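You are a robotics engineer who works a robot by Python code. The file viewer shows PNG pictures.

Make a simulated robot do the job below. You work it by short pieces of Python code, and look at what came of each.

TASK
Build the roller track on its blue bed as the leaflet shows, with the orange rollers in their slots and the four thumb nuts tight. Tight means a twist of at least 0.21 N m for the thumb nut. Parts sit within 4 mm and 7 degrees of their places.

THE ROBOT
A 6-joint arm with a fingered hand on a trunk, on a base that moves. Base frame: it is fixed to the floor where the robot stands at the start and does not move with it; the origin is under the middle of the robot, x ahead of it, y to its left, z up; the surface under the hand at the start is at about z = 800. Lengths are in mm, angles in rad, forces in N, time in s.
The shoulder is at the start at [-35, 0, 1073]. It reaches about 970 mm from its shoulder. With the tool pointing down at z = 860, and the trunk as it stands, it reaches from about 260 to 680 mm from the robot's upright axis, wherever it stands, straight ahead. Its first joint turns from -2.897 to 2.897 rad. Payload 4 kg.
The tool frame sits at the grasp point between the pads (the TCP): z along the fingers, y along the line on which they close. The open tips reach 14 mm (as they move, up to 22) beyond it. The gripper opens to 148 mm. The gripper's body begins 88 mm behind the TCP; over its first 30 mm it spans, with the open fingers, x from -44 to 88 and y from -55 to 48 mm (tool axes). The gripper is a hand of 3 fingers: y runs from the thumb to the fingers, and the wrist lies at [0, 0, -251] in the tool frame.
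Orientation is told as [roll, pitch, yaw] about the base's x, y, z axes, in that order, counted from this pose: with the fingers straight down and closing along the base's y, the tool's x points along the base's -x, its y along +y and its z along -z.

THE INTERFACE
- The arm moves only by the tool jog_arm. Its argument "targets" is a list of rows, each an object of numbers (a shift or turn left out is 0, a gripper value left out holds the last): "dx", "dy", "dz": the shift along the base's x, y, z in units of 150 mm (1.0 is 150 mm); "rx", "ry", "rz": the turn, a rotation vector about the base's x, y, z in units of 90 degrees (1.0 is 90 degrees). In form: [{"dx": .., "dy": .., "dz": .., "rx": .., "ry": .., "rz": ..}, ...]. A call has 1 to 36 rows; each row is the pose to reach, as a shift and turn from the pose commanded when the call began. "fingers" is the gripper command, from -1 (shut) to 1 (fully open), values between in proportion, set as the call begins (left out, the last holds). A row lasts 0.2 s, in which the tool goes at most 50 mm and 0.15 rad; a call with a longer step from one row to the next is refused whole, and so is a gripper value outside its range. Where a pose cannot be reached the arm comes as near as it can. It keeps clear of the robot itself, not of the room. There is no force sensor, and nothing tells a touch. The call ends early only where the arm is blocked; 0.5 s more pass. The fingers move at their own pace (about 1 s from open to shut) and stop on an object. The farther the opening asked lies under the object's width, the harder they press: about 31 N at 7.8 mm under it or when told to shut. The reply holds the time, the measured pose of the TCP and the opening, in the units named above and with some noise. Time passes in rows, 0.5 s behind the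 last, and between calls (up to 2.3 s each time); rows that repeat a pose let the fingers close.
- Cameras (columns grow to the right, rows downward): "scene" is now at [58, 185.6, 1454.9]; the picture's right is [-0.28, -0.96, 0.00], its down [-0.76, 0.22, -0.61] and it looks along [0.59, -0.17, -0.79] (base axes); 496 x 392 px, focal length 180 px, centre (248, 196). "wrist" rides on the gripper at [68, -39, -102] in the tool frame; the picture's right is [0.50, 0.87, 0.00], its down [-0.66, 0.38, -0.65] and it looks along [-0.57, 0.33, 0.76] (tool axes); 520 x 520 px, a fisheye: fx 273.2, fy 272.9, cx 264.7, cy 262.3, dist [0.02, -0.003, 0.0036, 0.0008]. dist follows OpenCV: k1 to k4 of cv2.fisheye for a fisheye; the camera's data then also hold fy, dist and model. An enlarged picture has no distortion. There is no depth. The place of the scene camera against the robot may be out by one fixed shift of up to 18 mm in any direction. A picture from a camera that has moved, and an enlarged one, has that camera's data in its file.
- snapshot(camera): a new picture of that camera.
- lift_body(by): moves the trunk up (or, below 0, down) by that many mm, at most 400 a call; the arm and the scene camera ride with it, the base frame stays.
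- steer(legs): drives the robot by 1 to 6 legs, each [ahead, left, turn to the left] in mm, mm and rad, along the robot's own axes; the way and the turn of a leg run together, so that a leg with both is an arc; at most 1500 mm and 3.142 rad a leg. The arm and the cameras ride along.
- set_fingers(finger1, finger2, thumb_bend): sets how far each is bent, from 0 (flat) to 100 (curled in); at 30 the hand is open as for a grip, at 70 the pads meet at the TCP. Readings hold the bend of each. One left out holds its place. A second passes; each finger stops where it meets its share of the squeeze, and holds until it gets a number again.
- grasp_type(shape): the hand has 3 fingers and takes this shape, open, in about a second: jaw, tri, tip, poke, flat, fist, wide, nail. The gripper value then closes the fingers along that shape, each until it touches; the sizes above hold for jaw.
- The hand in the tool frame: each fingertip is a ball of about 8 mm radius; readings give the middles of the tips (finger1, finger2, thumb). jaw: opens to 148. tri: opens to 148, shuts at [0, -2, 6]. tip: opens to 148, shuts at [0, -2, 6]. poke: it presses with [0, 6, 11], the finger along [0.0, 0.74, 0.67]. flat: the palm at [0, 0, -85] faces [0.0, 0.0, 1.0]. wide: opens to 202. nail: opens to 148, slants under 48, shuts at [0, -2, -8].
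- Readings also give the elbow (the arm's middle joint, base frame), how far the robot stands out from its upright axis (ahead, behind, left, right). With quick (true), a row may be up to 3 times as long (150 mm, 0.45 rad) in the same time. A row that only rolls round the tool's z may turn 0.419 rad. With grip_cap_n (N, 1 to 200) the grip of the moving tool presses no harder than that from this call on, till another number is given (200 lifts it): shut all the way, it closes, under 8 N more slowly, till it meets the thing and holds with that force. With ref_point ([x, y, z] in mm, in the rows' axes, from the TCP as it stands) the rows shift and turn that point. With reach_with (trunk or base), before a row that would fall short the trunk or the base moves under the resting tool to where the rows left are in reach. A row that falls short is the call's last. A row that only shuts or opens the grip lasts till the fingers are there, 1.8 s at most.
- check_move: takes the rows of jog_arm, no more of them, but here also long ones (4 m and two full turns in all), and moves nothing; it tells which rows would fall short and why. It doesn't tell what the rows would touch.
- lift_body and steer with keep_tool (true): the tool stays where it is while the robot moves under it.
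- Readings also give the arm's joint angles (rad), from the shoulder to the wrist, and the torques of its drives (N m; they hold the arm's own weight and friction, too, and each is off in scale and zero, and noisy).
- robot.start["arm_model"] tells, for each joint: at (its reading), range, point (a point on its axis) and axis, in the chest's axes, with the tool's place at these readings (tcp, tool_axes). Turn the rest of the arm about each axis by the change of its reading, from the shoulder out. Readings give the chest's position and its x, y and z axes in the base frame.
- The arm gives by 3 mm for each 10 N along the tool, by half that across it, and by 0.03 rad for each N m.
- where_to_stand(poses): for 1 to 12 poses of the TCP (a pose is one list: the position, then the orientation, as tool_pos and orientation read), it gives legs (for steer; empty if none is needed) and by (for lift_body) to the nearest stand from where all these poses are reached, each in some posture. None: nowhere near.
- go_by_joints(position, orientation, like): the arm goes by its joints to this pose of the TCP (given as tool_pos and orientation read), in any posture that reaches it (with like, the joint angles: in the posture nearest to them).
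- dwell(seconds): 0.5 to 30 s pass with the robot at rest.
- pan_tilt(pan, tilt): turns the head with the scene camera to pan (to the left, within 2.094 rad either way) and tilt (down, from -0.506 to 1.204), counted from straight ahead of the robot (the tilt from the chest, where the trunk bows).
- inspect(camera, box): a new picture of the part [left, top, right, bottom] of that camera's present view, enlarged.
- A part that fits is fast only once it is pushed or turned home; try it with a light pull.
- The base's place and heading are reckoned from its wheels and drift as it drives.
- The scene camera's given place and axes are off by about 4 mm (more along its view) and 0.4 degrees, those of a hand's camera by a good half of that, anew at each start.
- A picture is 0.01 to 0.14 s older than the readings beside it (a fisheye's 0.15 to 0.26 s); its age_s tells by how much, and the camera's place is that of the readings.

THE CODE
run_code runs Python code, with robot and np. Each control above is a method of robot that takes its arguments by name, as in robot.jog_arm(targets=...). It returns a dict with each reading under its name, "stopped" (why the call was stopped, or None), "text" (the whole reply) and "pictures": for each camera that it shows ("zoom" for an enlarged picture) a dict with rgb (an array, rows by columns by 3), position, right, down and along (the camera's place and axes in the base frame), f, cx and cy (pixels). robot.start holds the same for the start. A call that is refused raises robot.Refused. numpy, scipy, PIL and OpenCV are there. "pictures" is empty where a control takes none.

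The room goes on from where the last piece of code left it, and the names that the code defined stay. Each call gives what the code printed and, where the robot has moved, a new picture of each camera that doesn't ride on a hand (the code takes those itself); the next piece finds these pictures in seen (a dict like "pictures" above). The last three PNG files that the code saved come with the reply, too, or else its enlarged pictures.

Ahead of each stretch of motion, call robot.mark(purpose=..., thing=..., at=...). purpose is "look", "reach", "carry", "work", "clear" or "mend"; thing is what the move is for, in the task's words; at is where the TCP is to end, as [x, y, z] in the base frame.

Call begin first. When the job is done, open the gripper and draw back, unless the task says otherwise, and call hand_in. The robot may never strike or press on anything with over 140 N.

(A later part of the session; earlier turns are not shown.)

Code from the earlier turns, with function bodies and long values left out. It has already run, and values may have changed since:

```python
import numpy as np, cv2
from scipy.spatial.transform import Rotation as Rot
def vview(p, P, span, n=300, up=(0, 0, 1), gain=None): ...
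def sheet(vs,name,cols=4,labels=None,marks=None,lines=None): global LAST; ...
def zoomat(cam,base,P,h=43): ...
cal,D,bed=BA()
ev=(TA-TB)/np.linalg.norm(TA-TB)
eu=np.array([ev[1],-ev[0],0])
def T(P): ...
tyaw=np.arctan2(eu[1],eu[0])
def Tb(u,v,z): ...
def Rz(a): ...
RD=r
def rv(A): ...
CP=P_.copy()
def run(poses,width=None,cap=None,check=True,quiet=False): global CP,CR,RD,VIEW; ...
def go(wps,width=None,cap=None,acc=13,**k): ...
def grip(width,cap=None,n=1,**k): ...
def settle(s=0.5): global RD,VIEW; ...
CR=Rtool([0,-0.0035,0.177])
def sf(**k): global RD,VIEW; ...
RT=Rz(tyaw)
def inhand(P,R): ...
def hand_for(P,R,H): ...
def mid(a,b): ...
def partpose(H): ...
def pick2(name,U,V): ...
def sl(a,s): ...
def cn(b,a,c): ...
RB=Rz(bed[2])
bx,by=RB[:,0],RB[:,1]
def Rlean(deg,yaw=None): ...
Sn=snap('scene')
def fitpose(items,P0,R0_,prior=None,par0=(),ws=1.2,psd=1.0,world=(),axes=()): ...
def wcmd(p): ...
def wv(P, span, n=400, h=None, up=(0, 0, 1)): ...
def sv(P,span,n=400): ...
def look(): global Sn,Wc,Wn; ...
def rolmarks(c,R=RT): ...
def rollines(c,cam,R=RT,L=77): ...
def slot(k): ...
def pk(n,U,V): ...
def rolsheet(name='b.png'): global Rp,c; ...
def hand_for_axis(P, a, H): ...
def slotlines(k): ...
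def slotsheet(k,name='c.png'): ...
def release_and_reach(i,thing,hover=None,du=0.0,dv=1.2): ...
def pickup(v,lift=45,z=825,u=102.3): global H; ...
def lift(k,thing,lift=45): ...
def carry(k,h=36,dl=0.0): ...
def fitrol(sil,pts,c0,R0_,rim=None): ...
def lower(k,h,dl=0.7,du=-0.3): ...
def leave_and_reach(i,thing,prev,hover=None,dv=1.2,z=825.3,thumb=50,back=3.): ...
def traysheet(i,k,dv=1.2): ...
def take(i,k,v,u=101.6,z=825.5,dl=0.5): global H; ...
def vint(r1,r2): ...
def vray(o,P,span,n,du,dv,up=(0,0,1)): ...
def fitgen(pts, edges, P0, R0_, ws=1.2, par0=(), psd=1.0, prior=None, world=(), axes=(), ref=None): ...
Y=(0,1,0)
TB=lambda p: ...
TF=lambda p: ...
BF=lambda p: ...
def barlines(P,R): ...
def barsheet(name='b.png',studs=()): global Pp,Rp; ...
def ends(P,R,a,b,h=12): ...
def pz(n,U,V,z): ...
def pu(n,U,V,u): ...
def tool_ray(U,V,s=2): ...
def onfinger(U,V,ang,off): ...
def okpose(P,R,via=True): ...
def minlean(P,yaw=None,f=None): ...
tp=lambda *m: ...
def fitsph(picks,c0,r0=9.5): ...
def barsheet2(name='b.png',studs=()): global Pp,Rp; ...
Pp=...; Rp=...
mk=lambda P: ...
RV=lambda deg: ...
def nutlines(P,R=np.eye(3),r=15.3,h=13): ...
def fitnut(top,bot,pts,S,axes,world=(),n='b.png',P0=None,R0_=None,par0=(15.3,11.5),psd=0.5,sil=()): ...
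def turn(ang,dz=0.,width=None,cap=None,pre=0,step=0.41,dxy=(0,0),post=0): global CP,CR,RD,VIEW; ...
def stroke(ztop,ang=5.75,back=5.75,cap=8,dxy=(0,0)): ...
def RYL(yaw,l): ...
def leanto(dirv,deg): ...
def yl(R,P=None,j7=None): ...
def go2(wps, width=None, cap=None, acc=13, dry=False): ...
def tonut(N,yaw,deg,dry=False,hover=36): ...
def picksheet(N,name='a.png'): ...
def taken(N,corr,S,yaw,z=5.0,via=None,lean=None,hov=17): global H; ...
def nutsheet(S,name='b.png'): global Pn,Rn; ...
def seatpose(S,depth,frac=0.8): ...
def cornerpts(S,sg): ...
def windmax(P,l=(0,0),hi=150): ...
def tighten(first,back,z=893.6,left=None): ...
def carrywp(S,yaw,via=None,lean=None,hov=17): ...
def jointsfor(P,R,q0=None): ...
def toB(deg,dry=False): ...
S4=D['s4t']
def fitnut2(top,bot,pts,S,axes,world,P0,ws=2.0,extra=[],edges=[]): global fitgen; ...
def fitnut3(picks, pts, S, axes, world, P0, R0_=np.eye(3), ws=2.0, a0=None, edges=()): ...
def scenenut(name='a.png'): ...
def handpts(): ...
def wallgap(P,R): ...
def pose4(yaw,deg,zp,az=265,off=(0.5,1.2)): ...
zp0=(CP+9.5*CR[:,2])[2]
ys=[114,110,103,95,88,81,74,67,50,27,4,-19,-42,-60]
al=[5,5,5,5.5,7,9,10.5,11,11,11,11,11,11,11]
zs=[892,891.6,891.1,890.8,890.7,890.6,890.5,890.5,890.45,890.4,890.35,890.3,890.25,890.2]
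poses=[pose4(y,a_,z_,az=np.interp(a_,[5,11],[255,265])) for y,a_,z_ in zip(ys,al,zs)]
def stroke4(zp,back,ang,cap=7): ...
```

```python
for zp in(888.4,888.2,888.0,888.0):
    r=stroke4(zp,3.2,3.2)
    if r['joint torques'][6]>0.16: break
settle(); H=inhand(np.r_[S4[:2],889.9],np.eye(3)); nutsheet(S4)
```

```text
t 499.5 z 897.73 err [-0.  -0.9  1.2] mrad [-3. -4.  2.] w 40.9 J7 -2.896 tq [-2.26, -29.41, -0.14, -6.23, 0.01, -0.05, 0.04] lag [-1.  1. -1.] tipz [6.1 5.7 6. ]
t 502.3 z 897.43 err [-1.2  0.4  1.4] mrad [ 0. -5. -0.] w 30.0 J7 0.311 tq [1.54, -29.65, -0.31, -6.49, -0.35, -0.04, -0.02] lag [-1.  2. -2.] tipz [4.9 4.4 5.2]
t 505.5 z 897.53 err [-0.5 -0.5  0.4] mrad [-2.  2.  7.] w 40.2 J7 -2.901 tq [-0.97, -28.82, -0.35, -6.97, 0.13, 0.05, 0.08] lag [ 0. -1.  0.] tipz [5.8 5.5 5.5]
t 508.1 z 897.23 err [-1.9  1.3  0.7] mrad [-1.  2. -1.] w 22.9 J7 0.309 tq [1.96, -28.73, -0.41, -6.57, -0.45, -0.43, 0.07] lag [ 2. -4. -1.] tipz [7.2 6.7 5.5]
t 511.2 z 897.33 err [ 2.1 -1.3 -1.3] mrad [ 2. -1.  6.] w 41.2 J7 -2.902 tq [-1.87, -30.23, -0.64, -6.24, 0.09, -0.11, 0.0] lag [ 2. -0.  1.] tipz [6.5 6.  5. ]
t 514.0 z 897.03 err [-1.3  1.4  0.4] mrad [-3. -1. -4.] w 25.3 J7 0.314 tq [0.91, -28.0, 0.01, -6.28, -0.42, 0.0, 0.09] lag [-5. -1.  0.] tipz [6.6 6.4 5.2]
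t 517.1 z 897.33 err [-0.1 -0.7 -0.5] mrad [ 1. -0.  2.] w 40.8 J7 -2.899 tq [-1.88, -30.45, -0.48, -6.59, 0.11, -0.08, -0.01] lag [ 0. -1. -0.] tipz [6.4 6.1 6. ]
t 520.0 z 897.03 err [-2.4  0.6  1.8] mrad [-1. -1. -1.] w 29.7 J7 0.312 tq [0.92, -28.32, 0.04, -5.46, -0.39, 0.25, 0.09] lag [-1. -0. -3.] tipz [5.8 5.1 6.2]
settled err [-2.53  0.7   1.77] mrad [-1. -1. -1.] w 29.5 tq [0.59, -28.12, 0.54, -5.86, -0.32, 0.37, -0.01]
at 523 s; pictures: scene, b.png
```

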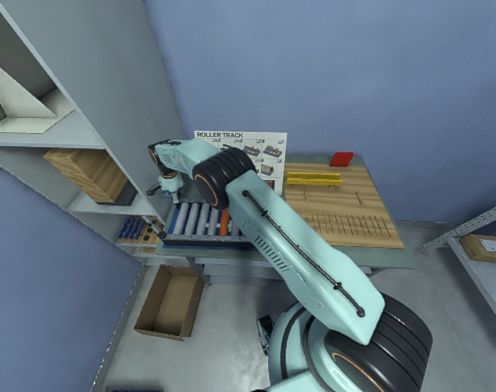

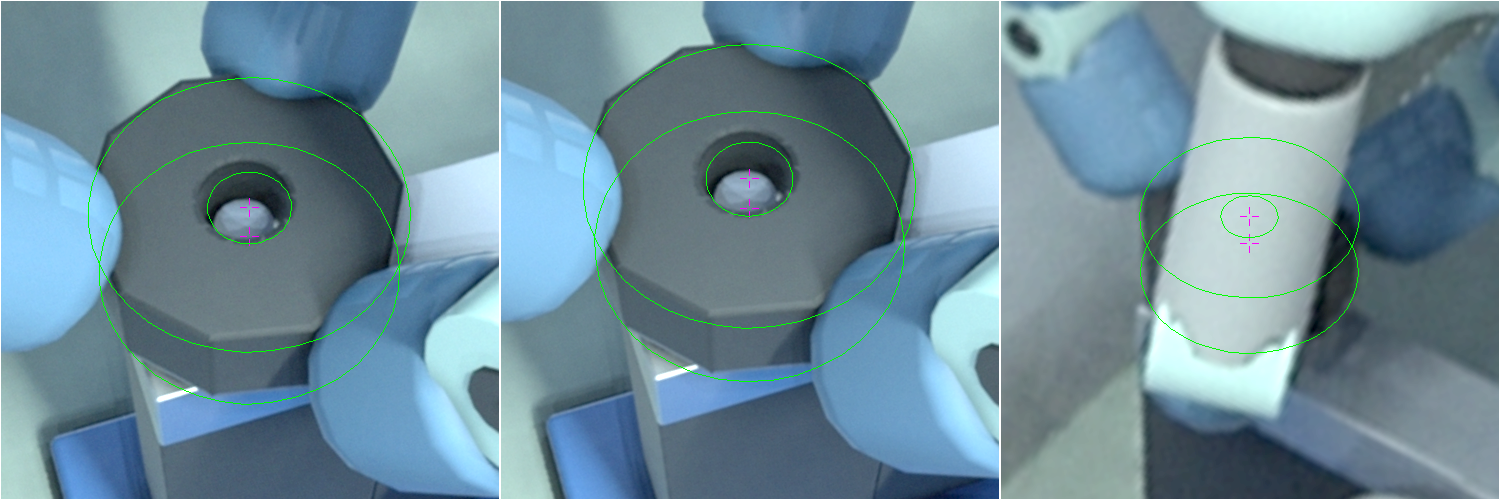

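```python
r=stroke4(888.0,3.2,1.55); left=1.65; first=True
for i in range(6):
    tq=r['joint torques'][6]+0.02
    if tq>0.34 or left<0.1: break
    a_=min(left,0.5 if tq<0.12 else max(0.15,(0.43-tq)/0.5)); r=turn(-a_,0,width=16,cap=24,pre=1 if first else 0); left-=a_; first=False
settle(); print(left,RD['fingertips']); H=inhand(np.r_[S4[:2],889.6],np.eye(3)); nutsheet(S4)
```

```text
t 526.0 z 897.33 err [ 0.1 -0.3  0.3] mrad [1. 1. 6.] w 40.2 J7 -2.904 tq [-1.3, -29.04, 0.06, -6.47, 0.22, -0.04, -0.01] lag [ 0. -1. -1.] tipz [6.6 5.6 5.2]
t 528.1 z 897.03 err [-1.3  0.3 -0. ] mrad [-1. -5. -1.] w 28.2 J7 -1.342 tq [1.1, -29.22, -0.08, -6.98, -0.44, -0.21, 0.11] lag [ 3. -6.  0.] tipz [5.9 5.  4.9]
t 529.4 z 897.03 err [0.5 0.6 1. ] mrad [-7. -8.  8.] w 27.7 J7 -0.745 tq [-0.89, -29.58, -0.16, -5.53, 0.15, 0.71, 0.38] lag [ -6. -19.  -1.] tipz [5.8 3.8 5.8]
settled err [0.42 0.7  0.97] mrad [-6. -8. 11.] w 27.7 tq [0.02, -29.3, 0.31, -5.06, 0.12, 0.68, 0.38]
1.0499999999999998 [[18.3, 8.4, 5.5], [-12.1, 12.0, 3.9], [-0.3, -20.4, 5.8]]
at 530 s; pictures: scene, b.png
```

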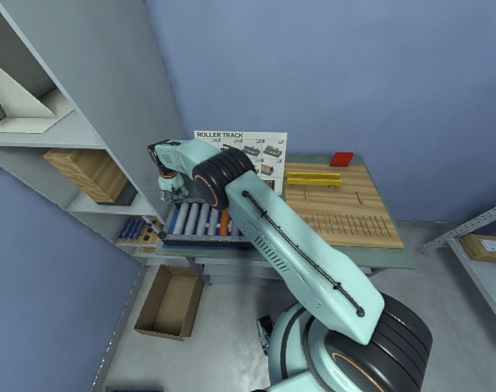

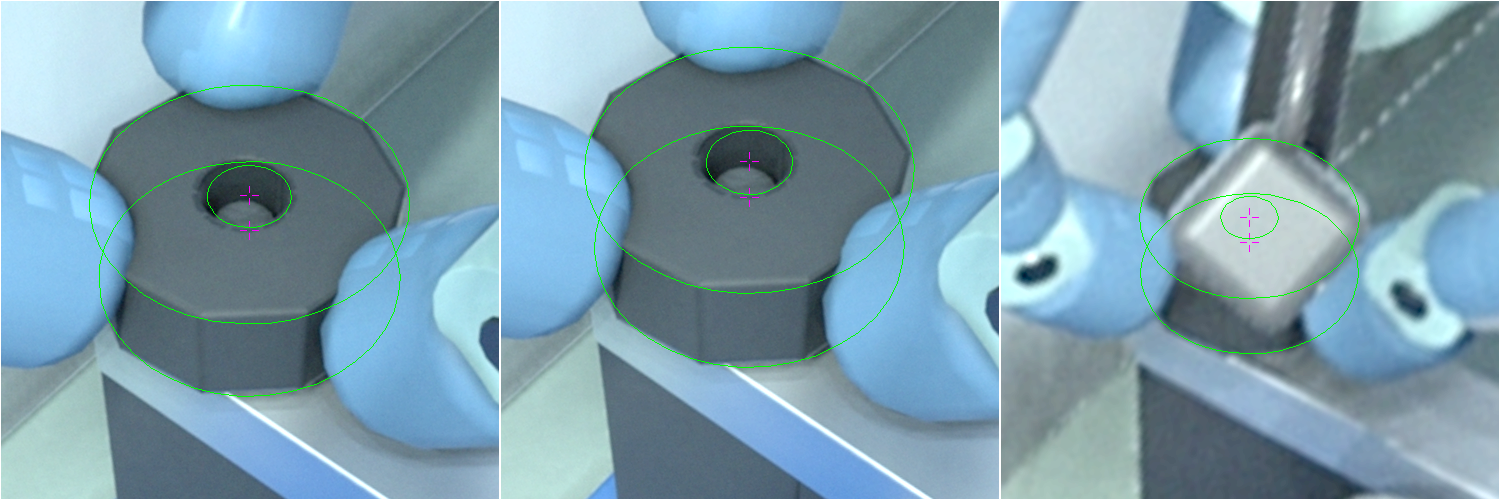

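```python
look()
vs=[sv(Tb(345,-50,828),130,600),sv(Tb(345,-250,828),130,600)]
sheet(vs,'a.png',cols=2)
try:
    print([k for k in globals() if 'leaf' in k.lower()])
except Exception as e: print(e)
import os; print(sorted(f for f in os.listdir('.') if f.endswith('.png')), os.getcwd())
```

```text
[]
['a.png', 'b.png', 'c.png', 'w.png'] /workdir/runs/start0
at 530 s; pictures: a.png
```

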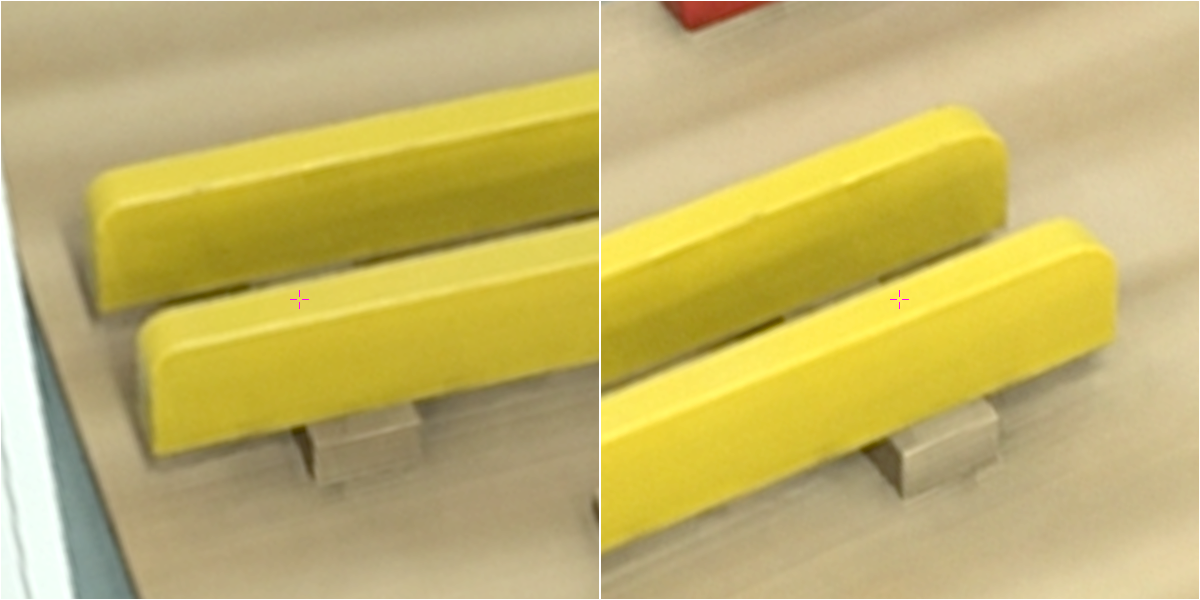

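```python
n='a.png'
for U,V in[(318,485),(420,463),(905,497),(1000,458)]: print('blk',T(pz(n,U,V,802.3)))
ub=np.mean([T(pz(n,U,V,802.3))[0] for U,V in[(318,485),(905,497)]])
for U,V in[(315,450),(419,429),(902,458),(998,420)]: print('blk top',T(pu(n,U,V,ub)))
for zb in(815.3,817):
    print(zb,[T(pz(n,U,V,zb)).tolist() for U,V in[(156,455),(1115,338),(103,313),(1007,226)]])
for U,V in[(200,346),(500,283),(650,423),(1000,281)]: print('top front',T(pu(n,U,V,321)))
for U,V in[(200,303),(500,240),(650,377),(1000,240)]: print('top back',T(pu(n,U,V,333)))
```

```text
blk [314.2  -45.09 802.3 ]
blk [314.17 -68.16 802.3 ]
blk [ 314.39 -233.16  802.3 ]
blk [ 314.28 -257.07  802.3 ]
blk top [314.29 -44.41 813.43]
blk top [314.29 -67.76 813.01]
blk top [ 314.29 -232.35  814.34]
blk top [ 314.29 -256.38  813.91]
815.3 [[320.7970763080858, -10.96200766646572, 815.3], [322.270829719967, -291.312077571733, 815.3], [365.415157996142, -10.95030759455564, 815.3], [366.198417056009, -290.6949383764997, 815.3]]
817 [[319.2472897143031, -10.58241907669917, 817.0], [320.71748428301885, -290.2554951768015, 817.0], [363.75762694946366, -10.570747258308753, 817.0], [364.53899458290243, -289.63984625910655, 817.0]]
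top front [321.   -21.24 845.3 ]
top front [321.   -87.24 845.38]
top front [ 321.   -176.19  846.13]
top front [ 321.   -260.47  846.87]
top back [333.   -24.58 845.57]
top back [333.   -91.17 845.83]
top back [ 333.   -182.72  846.37]
top back [ 333.   -267.88  846.1 ]
at 530 s; pictures: none, as the robot has not moved
```

```python
r=turn(-0.1,0)
robot.mark(purpose='clear',thing='thumb nut',at=(CP+[0,0,35]-15*ev).round().tolist())
grip(42,24,1)
G1=Tb(328.6,-151.1,844.5); G2=Tb(372.8,-150.8,844.5); g1yaw=tyaw+0.005; g2yaw=tyaw+0.003
Rg=Rlean(10,g1yaw); Pg=Tb(328.6-13.5,-151.1,838.0); yg,lg=yl(Rg)
robot.mark(purpose='reach',thing='yellow guide',at=Pg.round().tolist())
wp=[(CP+[0,0,32]-6*ev,None,None,18,12),(Tb(150,420,940),-30,None,40,50),(Tb(190,-70,940),-85,lg,47,90),(np.r_[Pg[:2]-6*eu[:2],925],yg,lg,40,30),(Pg+[0,0,38]-2*eu,None,None,22)]
p,t=go2(wp,dry=True); print(len(p),t[:60],[np.round(wallgap(*p_),0).tolist() for p_ in p[:8]])
go2(wp); sf(finger1=44,finger2=44,thumb_bend=71)
GL,GH,GT=140.,30.5,12.
def glines(P,R): 
    L=[[P+R@np.array([x,y,z]) for y in np.linspace(-130,130,27)] for x,z in((6,0),(-6,0),(-6,-GH))]
    return L+[[P+R@np.array([-6,s*GL,z]) for z in(-10,-GH)] for s in(1,-1)]+[[P+R@np.array([0,s*94,z]) for z in(-GH,-GH-11)] for s in(1,-1)]
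def gsheet(name='b.png',mk=(),P=None,R=None):
    global Pp,Rp
    look(); Pp,Rp=partpose(H) if P is None else (P,R); mp=lambda *m: Pp+Rp@np.array(m,float)
    vs=[wv(mp(-6,94,-25),70,500,up=eu),wv(mp(-6,-110,-25),80,500),wv(mp(-6,0,-15),120,500,up=eu),sv(mp(-6,118,-25),85,500),sv(mp(-6,-118,-25),85,500),sv(mp(0,0,0),330,500)]
    fr=lambda v,L:[m for m in L if (m-v['position'])@v['along']>20]
    sheet(vs,name,cols=3,marks=[fr(v,list(mk)+[mp(0,0,0)]) for v in vs],lines=[[l_ for l_ in (fr(v,L) for L in glines(Pp,Rp)) if len(l_)>1] for v in vs])
gsheet(P=G1,R=Rz(g1yaw))
# holes in the bars, and the socket
HF=[mid(3,4)+s*94*by+[0,0,-13.9] for s in(1,-1)]; HN=[mid(1,2)+s*94*by+[0,0,-13.9] for s in(1,-1)]
vs=[vview(zoomat('scene',Sn,P,20),P,30,400,up=eu) for P in HF+HN]+[sv(D['s%dt'%i],60,400) for i in(1,2,3,4)]
sheet(vs,'a.png',cols=4)
```

```text
t 530.8 z 897.03 err [0.3 0.7 1.3] mrad [ -3. -11.   9.] w 27.9 J7 -0.648 tq [0.69, -28.62, -0.05, -5.51, 0.06, 1.06, 0.48] lag [ -5. -11.  -1.] tipz [5.5 3.4 5.8]
t 532.1 rows 1 cmd [146.66 506.   897.03] err [ 0.31 -1.04 -0.33] mrad [-3. -1.  3.] w 41.8 tq [-1.85, -29.78, -0.26, -6.32, 0.15, -0.09, -0.05]
23 every row is in reach
fingertips at the last pose, as now be [[23.0, 23.0], [26.0, 26.0], [40.0, 42.0], [66.0, 72.0], [100.0, 109.0], [135.0, 145.0], [173.0, 184.0], [215.0, 228.0]]
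t 537.2 rows 23 cmd [ 313.1 -151.1  876. ] err [-1.81 -0.66  2.4 ] mrad [ 0.  1. -1.] w 43.0 tq [1.18, -25.38, 0.1, -6.11, 0.0, -0.01, -0.08]
t 538.1 None [[48.4, 26.5, 5.4], [-48.3, 28.1, 6.1], [0.1, -6.9, 5.1]] [44.0, 44.0, 70.0] 44.1
at 538 s; pictures: scene, b.png, a.png
```

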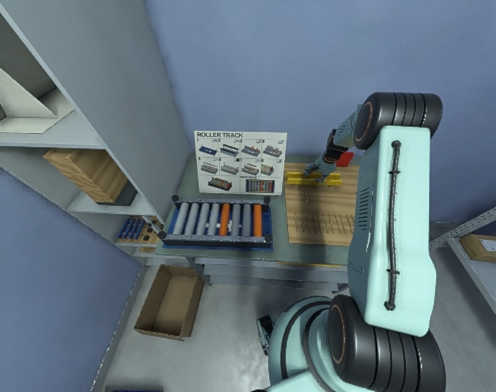

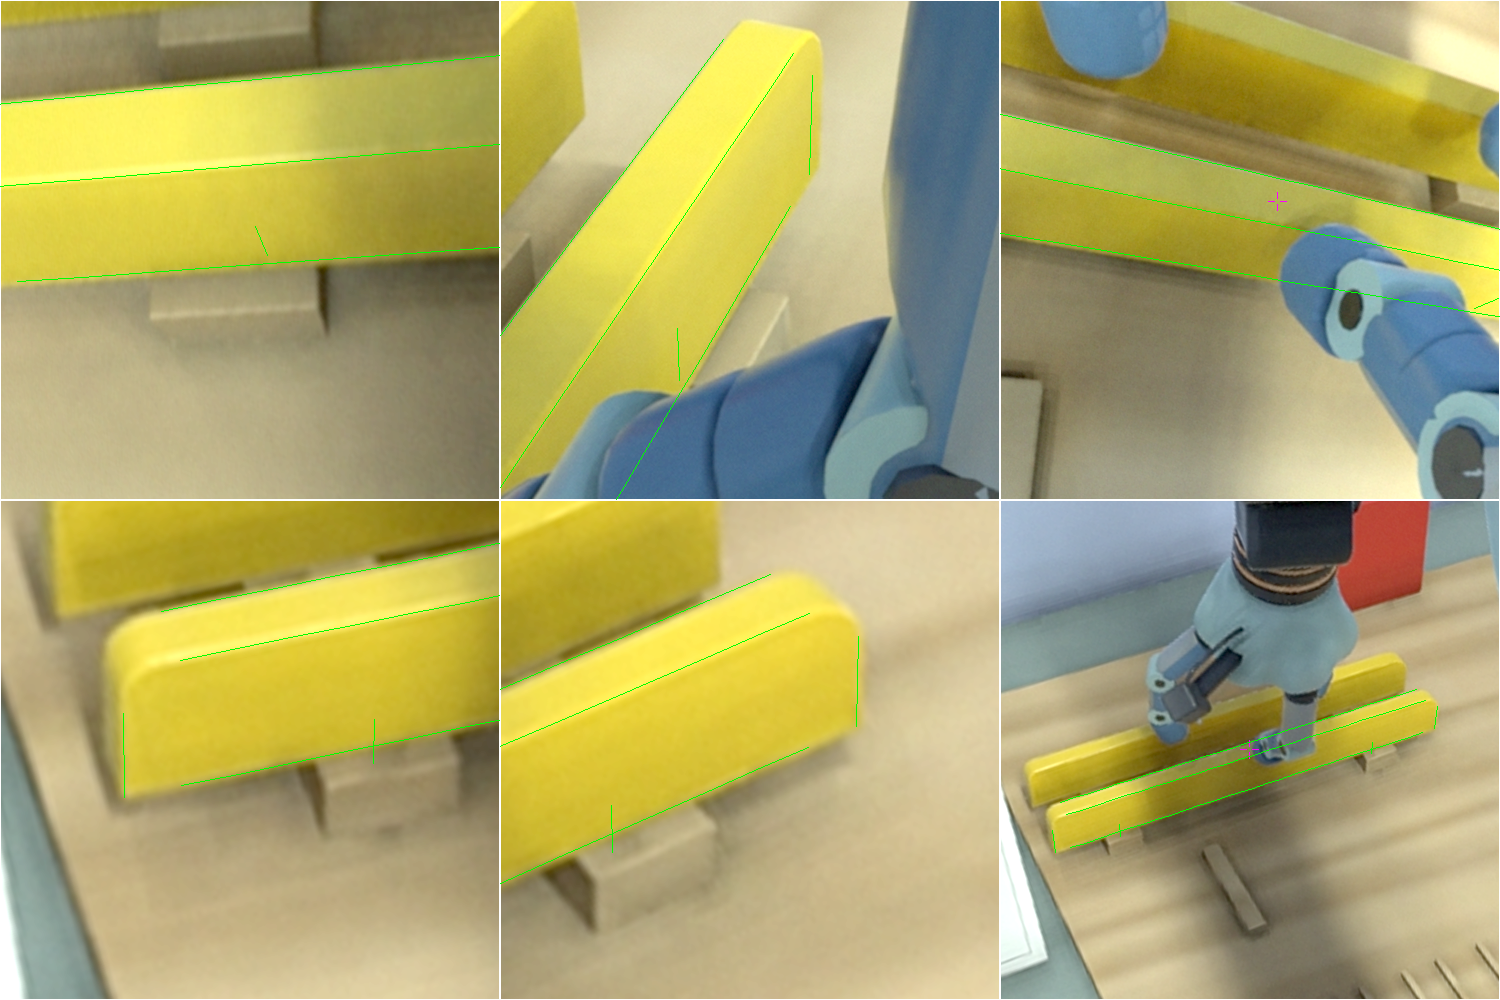

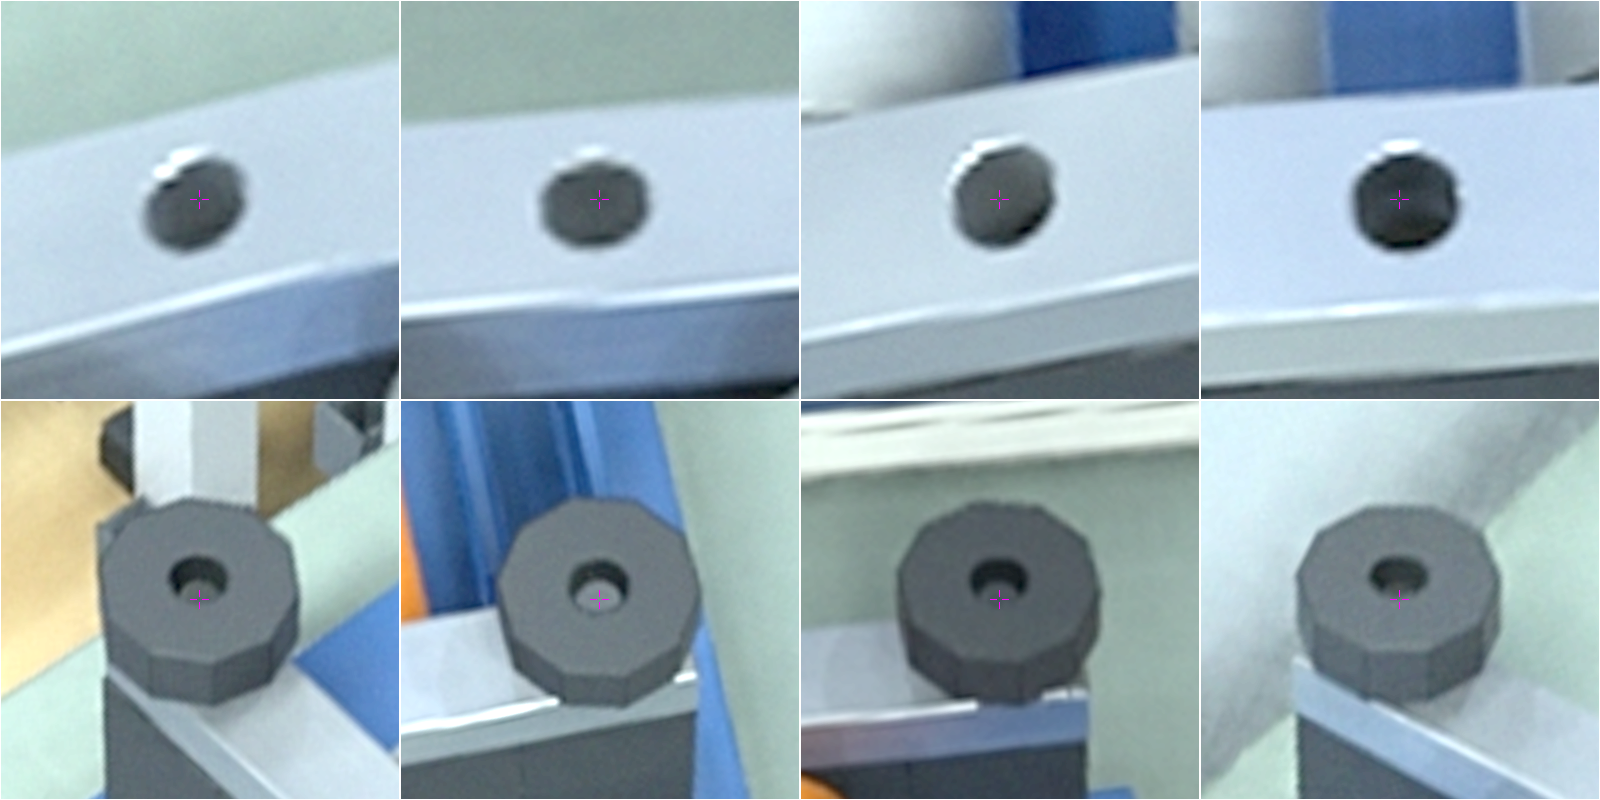

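```python
n='a.png'
HF=[pz(n,194,200,870.6),pz(n,594,201,870.6)]; HN=[pz(n,1003,194,870.6),pz(n,1405,198,870.6)]
print([T(p_) for p_ in HF+HN],np.linalg.norm(HF[0]-HF[1]),np.linalg.norm(HN[0]-HN[1]))
def takeguide(G,gyaw,Pg,dest):
    global H
    r=go([(Pg+[0,0,18]-0.5*eu,None,14,5),(Pg,None,8)],cap=24,acc=9); print(r['fingertips'])
    sf(finger1=55,finger2=55,thumb_bend=82); print(RD['joint torques'])
    H=inhand(G,Rz(gyaw))
    robot.mark(purpose='carry',thing='yellow guide',at=hand_for(dest+[0,0,GH],Rz(bed[2]),H)[0].round().tolist())
    r=go([(CP+[0,0,14],None,4.5,3),(CP+[0,0,34],None,10)],acc=5); settle(); print(RD['fingertips'],RD['bend'])
takeguide(G1,g1yaw,Pg+0.7*eu,(HF[0]+HF[1])/2); gsheet()
```

```text
[array([149.49, 396.33, 870.6 ]), array([154.6 , 208.38, 870.6 ]), array([-29.91, 390.56, 870.6 ]), array([-24.92, 202.5 , 870.6 ])] 188.02100414593534 188.12322134589598
t 539.7 rows 6 cmd [ 315.8 -151.1  838. ] err [-1.14 -2.02  0.5 ] mrad [0. 1. 1.] w 44.1 tq [1.64, -27.29, -0.72, -5.3, 0.06, -0.12, -0.04]
[[48.1, 28.1, 5.5], [-48.3, 28.1, 6.1], [0.5, -5.3, 5.2]]
t 540.8 None [[36.4, 23.6, 5.9], [-35.8, 24.2, 5.9], [1.0, 2.0, -0.3]] [51.0, 51.0, 79.0] 27.3
[1.22, -28.65, -0.03, -7.26, 0.06, -0.73, -0.08]
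t 542.5 rows 7 cmd [ 315.8 -151.1  872. ] err [ 0.94 -0.54  0.1 ] mrad [ 1. -1.  1.] w 27.4 tq [1.07, -26.7, -0.21, -6.46, 0.04, -0.03, 0.0]
settled err [ 0.93 -0.45  0.  ] mrad [1. 1. 1.] w 27.4 tq [1.46, -26.43, -0.13, -5.64, 0.0, 0.01, 0.01]
[[35.5, 24.4, 7.6], [-35.3, 26.1, 6.5], [0.2, 4.6, -2.6]] [51.0, 51.0, 82.0]
at 543 s; pictures: scene, b.png
```

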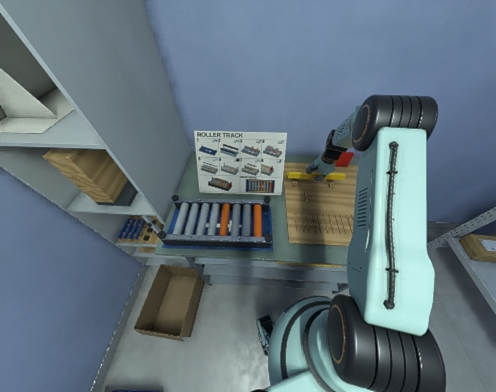

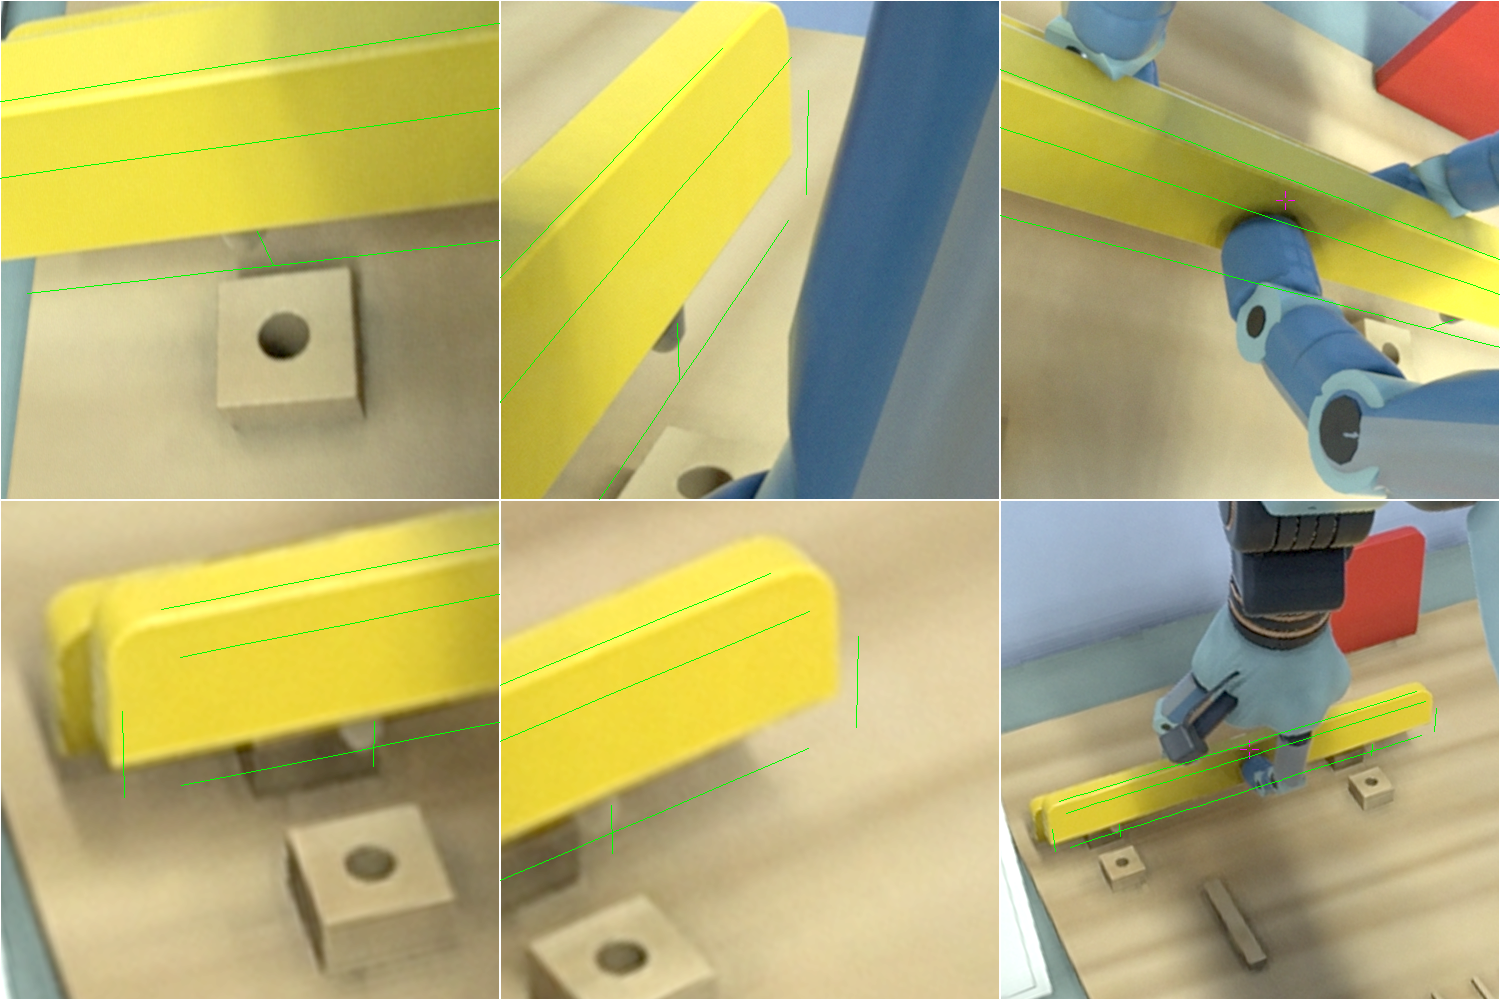

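```python
b='b.png'
gTB=lambda p:(p[0]/2,0,0); gTF=lambda p:(-p[0]/2,0,0); gBF=lambda p:(-p[0]/2,0,-p[1]); gL=lambda p:(-p[0]/2,p[2],-p[1]); gR=lambda p:(-p[0]/2,-p[2],-p[1])
Z=(0,0,1)
Pq,Rq=fitgen([(b,790,157,gR),(b,113,767,gL),(b,838,692,gR)],
 [(b,5,108,gTF,Y),(b,495,33,gTF,Y),(b,5,259,gBF,Y),(b,495,199,gBF,Y),(b,505,170,gTB,Y),(b,690,12,gTB,Y),(b,505,283,gTF,Y),(b,700,82,gTF,Y),(b,540,495,gBF,Y),(b,1495,228,gTB,Y),(b,1005,190,gBF,Y),(b,1495,327,gBF,Y),(b,495,690,gBF,Y),(b,180,620,gTF,Y),(b,495,557,gTF,Y),(b,505,633,gTB,Y),(b,740,541,gTB,Y),(b,505,680,gTF,Y),(b,780,573,gTF,Y),(b,791,70,gR,Z),(b,112,660,gL,Z),(b,838,610,gR,Z)],
 Pp+4*eu,Rp,par0=[12,30.5,140],psd=0.5,ref=RT)
def inpart(n,U,V,P,R,sh=(0,0,0),ax=0,val=0):
    v,o,d=pick2(n,U,V); o=o+(np.array(sh) if v['src']['cam']=='wrist' else 0); o=R.T@(o-P); d=R.T@d; return (o+d*(val-o[ax])/d[ax]).round(1)
for U,V in[(340,730),(383,725),(362,749),(618,810),(600,830)]: print('scene pin',inpart(b,U,V,Pq,Rq))
print(T(pz(b,370,863,814)),T(pz(b,621,957,814)),T(pz(b,283,336,814)))
```

```text
pose [ 328.45 -148.53  888.31] turn mrad [ 9. 23. 23.] wrist shift [-1.45  0.21 -1.47] [-4.6  1.9  5.6] par [ 11.78  30.83 139.94] sd [1.46 0.86 1.49] [ 5. 13.  5.]
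res [0.2, 0.2, 0.1, 0.2, 0.1, 0.1, 0.1, 0.7, 0.3, 0.1, 0.1, 0.4, 0.3, 0.3, 0.2, 0.1, 0.3, 0.3, 0.5, 0.5, 1.4, 0.0, 0.2, 0.1, 0.0]
scene pin [  0.   98.1 -38.7]
scene pin [  0.   90.3 -39.6]
scene pin [  0.   94.  -44.3]
scene pin [  0.  -98.6 -41.8]
scene pin [  0.  -94.9 -44.5]
[327.14 -56.63 814.  ] [ 327.4  -245.37  814.  ] [326.09 -54.06 814.  ]
at 543 s; pictures: none, as the robot has not moved
```

```python
Pq2=Tb(331.0,-149.8,885.2); H=inhand(Pq2,Rz(tyaw+0.012)@Rot.from_rotvec([0,0.02,0]).as_matrix()); GH=30.7
def holeframe(Hs):
    d=Hs[0]-Hs[1]; return (Hs[0]+Hs[1])/2,Rz(np.arctan2(d[1],d[0])-np.pi/2)
CF,RF=holeframe(HF); CN,RN=holeframe(HN)
Pt,Rt_=hand_for(CF+[0,0,GH+11.5+11],RF,H); zc=936
r=go([(CP+[0,0,35]-15*eu,None,25,25),(Tb(190,-90,zc),None,42,70),(np.r_[Pt[:2],zc],Rt_,45,16),(Pt,None,12)],acc=9); settle(); print(RD['fingertips'])
gsheet(mk=HF)
```

```text
t 547.4 rows 20 cmd [137.13 300.84 910.3 ] err [-0.   -1.57  0.6 ] mrad [2. 2. 1.] w 27.1 tq [-1.64, -24.64, -0.22, -5.99, -0.14, -0.05, -0.04]
settled err [ 0.08 -1.45  0.9 ] mrad [2. 2. 3.] w 27.0 tq [-1.53, -24.41, 0.08, -5.33, -0.08, 0.03, -0.08]
[[35.1, 25.4, 7.4], [-35.3, 26.1, 6.5], [0.1, 5.0, -2.0]]
at 548 s; pictures: scene, b.png
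```

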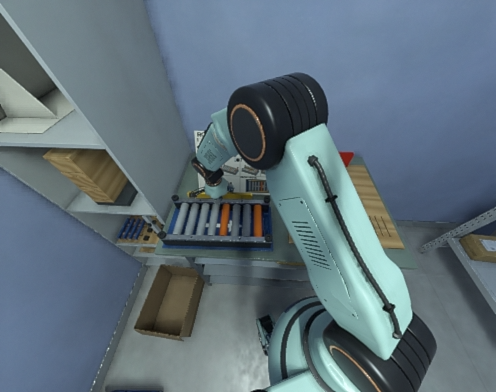

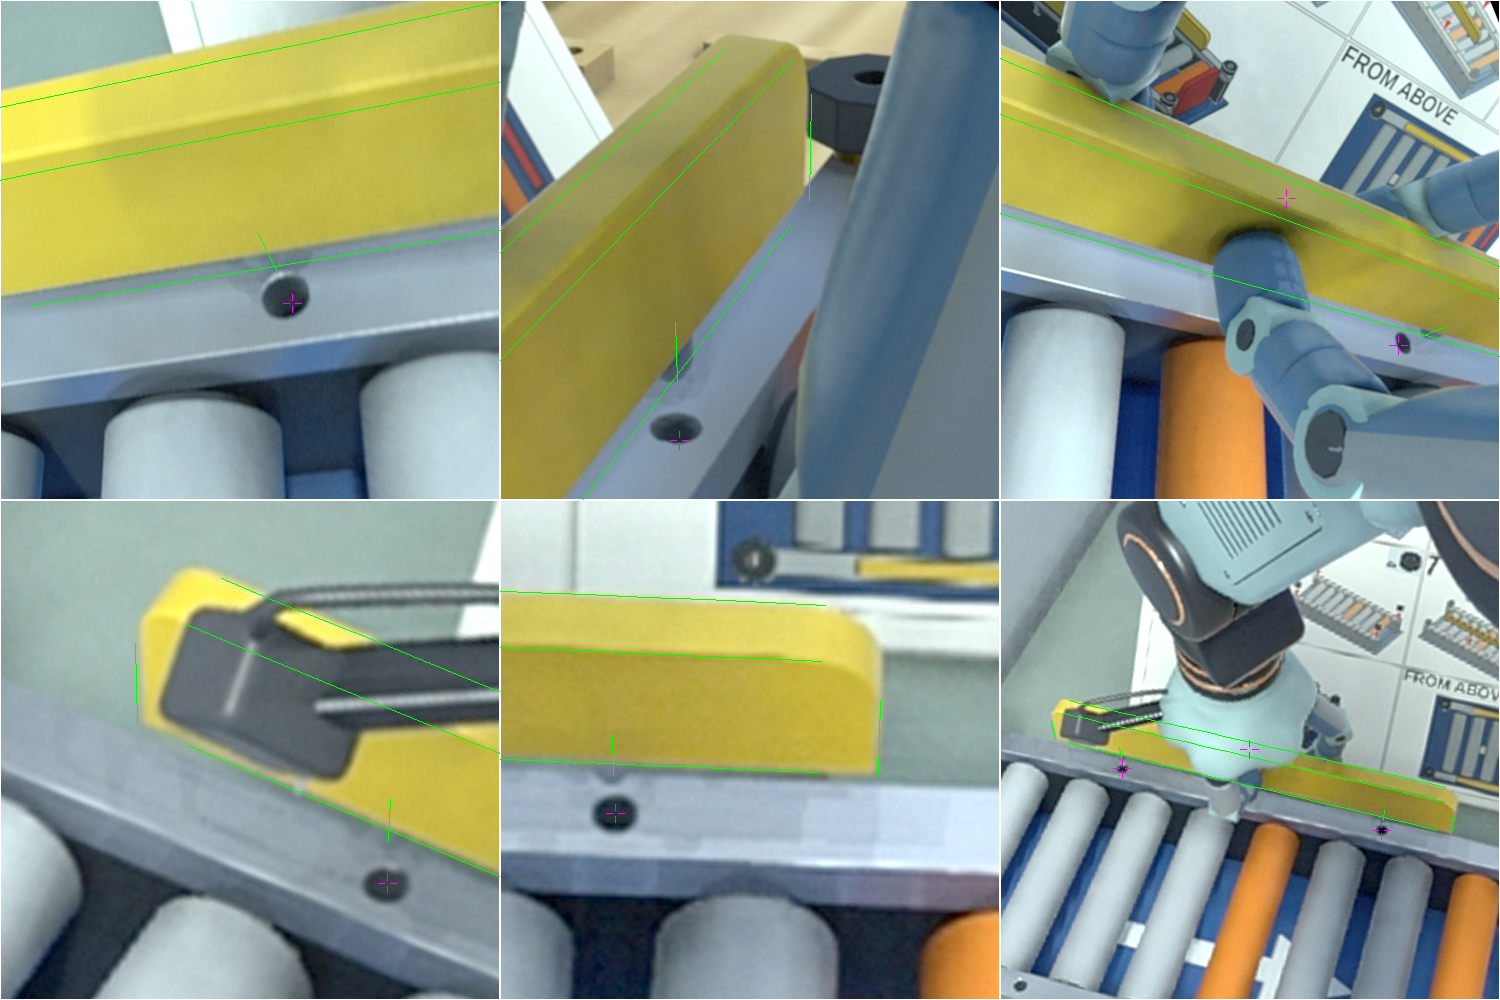

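```python
def pinoff(P,R,Hs):
    for s,h in zip((1,-1),Hs): print('pin',s,(RB.T@(P+R@np.array([0,s*94.03,-GH-11.5])-h)).round(2))
Pq,Rq=fitgen([(b,806,191,gR),(b,142,723,gL),(b,876,773,gR)],
 [(b,5,91,gTB,Y),(b,390,6,gTB,Y),(b,5,163,gTF,Y),(b,495,63,gTF,Y),(b,5,294,gBF,Y),(b,495,216,gBF,Y),(b,505,222,gTB,Y),(b,700,53,gTB,Y),(b,505,330,gTF,Y),(b,760,68,gTF,Y),(b,570,490,gBF,Y),(b,806,100,gR,Z),(b,1495,252,gTB,Y),(b,1005,203,gBF,Y),(b,1495,346,gBF,Y),(b,141,650,gL,Z),(b,495,872,gBF,Y),(b,879,690,gR,Z),(b,505,593,gTB,Y),(b,820,606,gTB,Y),(b,505,647,gTF,Y),(b,800,659,gTF,Y),(b,505,760,gBF,Y)],
 Pp,Rp,par0=[11.8,30.7,140],psd=0.3,world=[(b,285,295,HF[0]),(b,675,428,HF[1]),(b,1402,342,HF[1])])
pinoff(Pq,Rq,HF)
vs=[wv(HF[1]+[0,0,9],36,500,h=36),wv(HF[0]+[0,0,6],36,500,h=40,up=eu),vview(zoomat('scene',Sn,HF[1],20),HF[1]+[0,0,6],36,500)]
sheet(vs,'a.png',cols=3,marks=[[HF[1]],[HF[0]],[HF[1]]])
```

```text
pose [152.83 302.82 923.03] turn mrad [-7. -5. -8.] wrist shift [-0.59 -0.79 -2.49] [ 1.8 -0.2 -0.7] par [ 11.82  30.78 139.96] sd [0.53 0.25 0.56] [4. 9. 3.]
res [0.6, 0.1, 0.2, 0.0, 0.1, 0.2, 0.0, 0.2, 0.2, 0.0, 0.1, 0.4, 0.4, 0.2, 0.0, 1.1, 0.2, 1.0, 0.2, 0.0, 0.1, 0.3, 0.2, 0.0, 0.1, 0.4, 0.0, 0.2, 0.1]
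pin 1 [1.66 0.16 9.58]
pin -1 [ 0.39  0.13 10.89]
at 548 s; pictures: a.png
```

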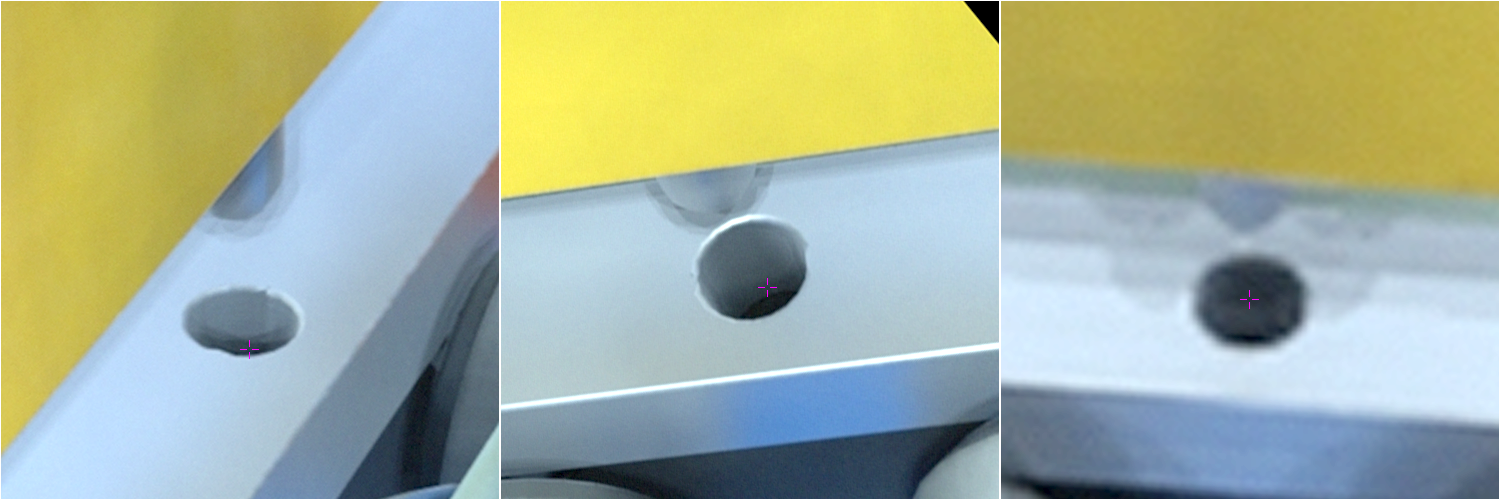

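```python
H=inhand(Pq,Rq)
Pt,Rt_=hand_for(CF+[0,0,GH+11.5-2.0]+0.1*bx-0.3*by,RF,H)
r=go([(Pt+[0,0,5],Rt_,4,1),(Pt,None,2.5)],acc=4); settle(); print(RD['fingertips'])
def pinsheet(Hs,name='a.png'):
    look(); P,R=partpose(H)
    vs=[wv(Hs[1]+[0,0,6],40,500,h=36),wv(Hs[0]+[0,0,6],40,500,h=40,up=eu),vview(zoomat('scene',Sn,Hs[1],20),Hs[1]+[0,0,6],40,500),vview(zoomat('scene',Sn,Hs[0],20),Hs[0]+[0,0,6],40,500),sv(P+R@np.array([-6,130,-25]),60,500),sv(P+R@np.array([-6,-130,-25]),60,500)]
    fr=lambda v,L:[m for m in L if (m-v['position'])@v['along']>20]
    sheet(vs,name,cols=3,marks=[[Hs[1]],[Hs[0]],[Hs[1]],[Hs[0]],[Hs[0]],[Hs[1]]],lines=[[l_ for l_ in (fr(v,L) for L in glines(P,R)) if len(l_)>1] for v in vs])
pinsheet(HF)
```

```text
t 549.2 rows 5 cmd [136.39 300.06 898.14] err [ 0.4  -2.37 -0.14] mrad [ 1. -2. -0.] w 27.0 tq [-1.86, -24.45, -0.51, -5.33, -0.17, -0.1, 0.03]
settled err [ 0.4  -2.37 -0.04] mrad [ 2. -2. -0.] w 27.0 tq [-0.41, -23.76, 0.21, -5.78, -0.14, -0.15, -0.02]
[[35.1, 25.4, 7.4], [-35.3, 26.1, 6.5], [-0.5, 4.6, -3.1]]
at 550 s; pictures: scene, a.png
```

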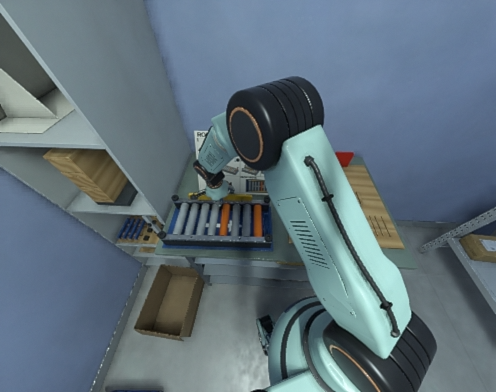

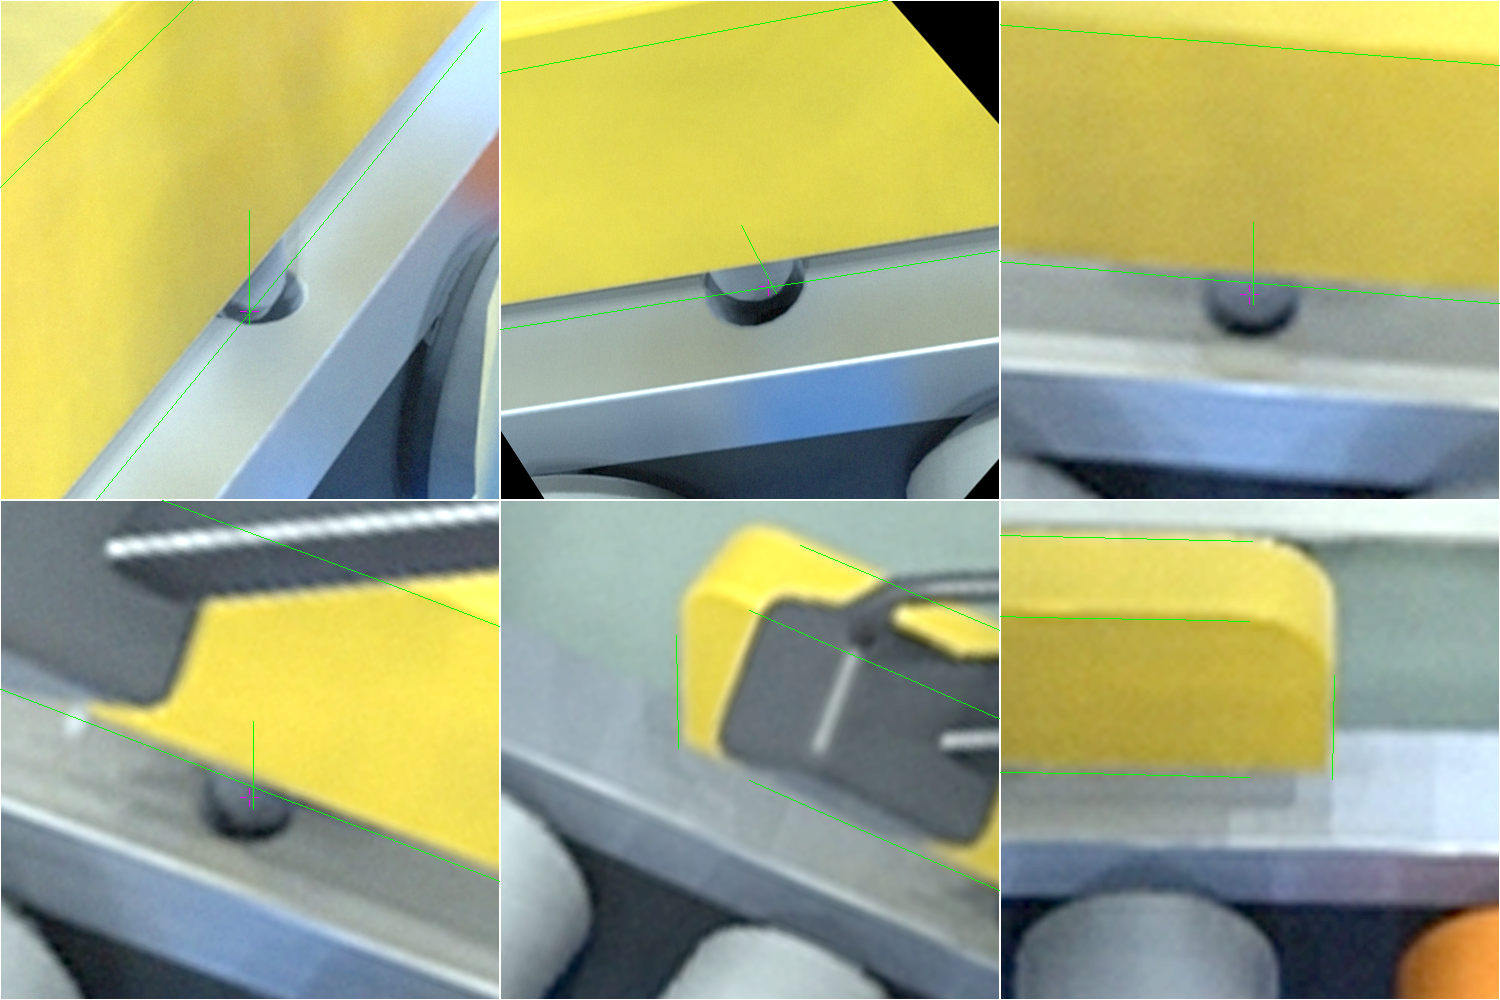

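```python
robot.mark(purpose='work',thing='yellow guide',at=(CP-[0,0,11]).round().tolist())
r=go([(CP+[0,0,-11.8]-0.3*bx,None,3)],acc=3); settle(); print(RD['fingertips']); pinsheet(HF)
```

```text
t 551.6 rows 6 cmd [136.09 300.05 886.34] err [-0.41 -0.63  1.66] mrad [-1. -5.  1.] w 27.6 tq [0.12, -21.74, -0.07, -3.9, -0.17, 0.27, -0.02]
settled err [-0.61 -0.66  1.56] mrad [-1. -5.  1.] w 27.0 tq [0.62, -21.54, -0.08, -4.43, -0.17, 0.13, -0.05]
[[35.8, 26.8, 6.4], [-35.1, 26.8, 5.9], [-0.2, 6.2, -3.4]]
at 552 s; pictures: scene, a.png
```

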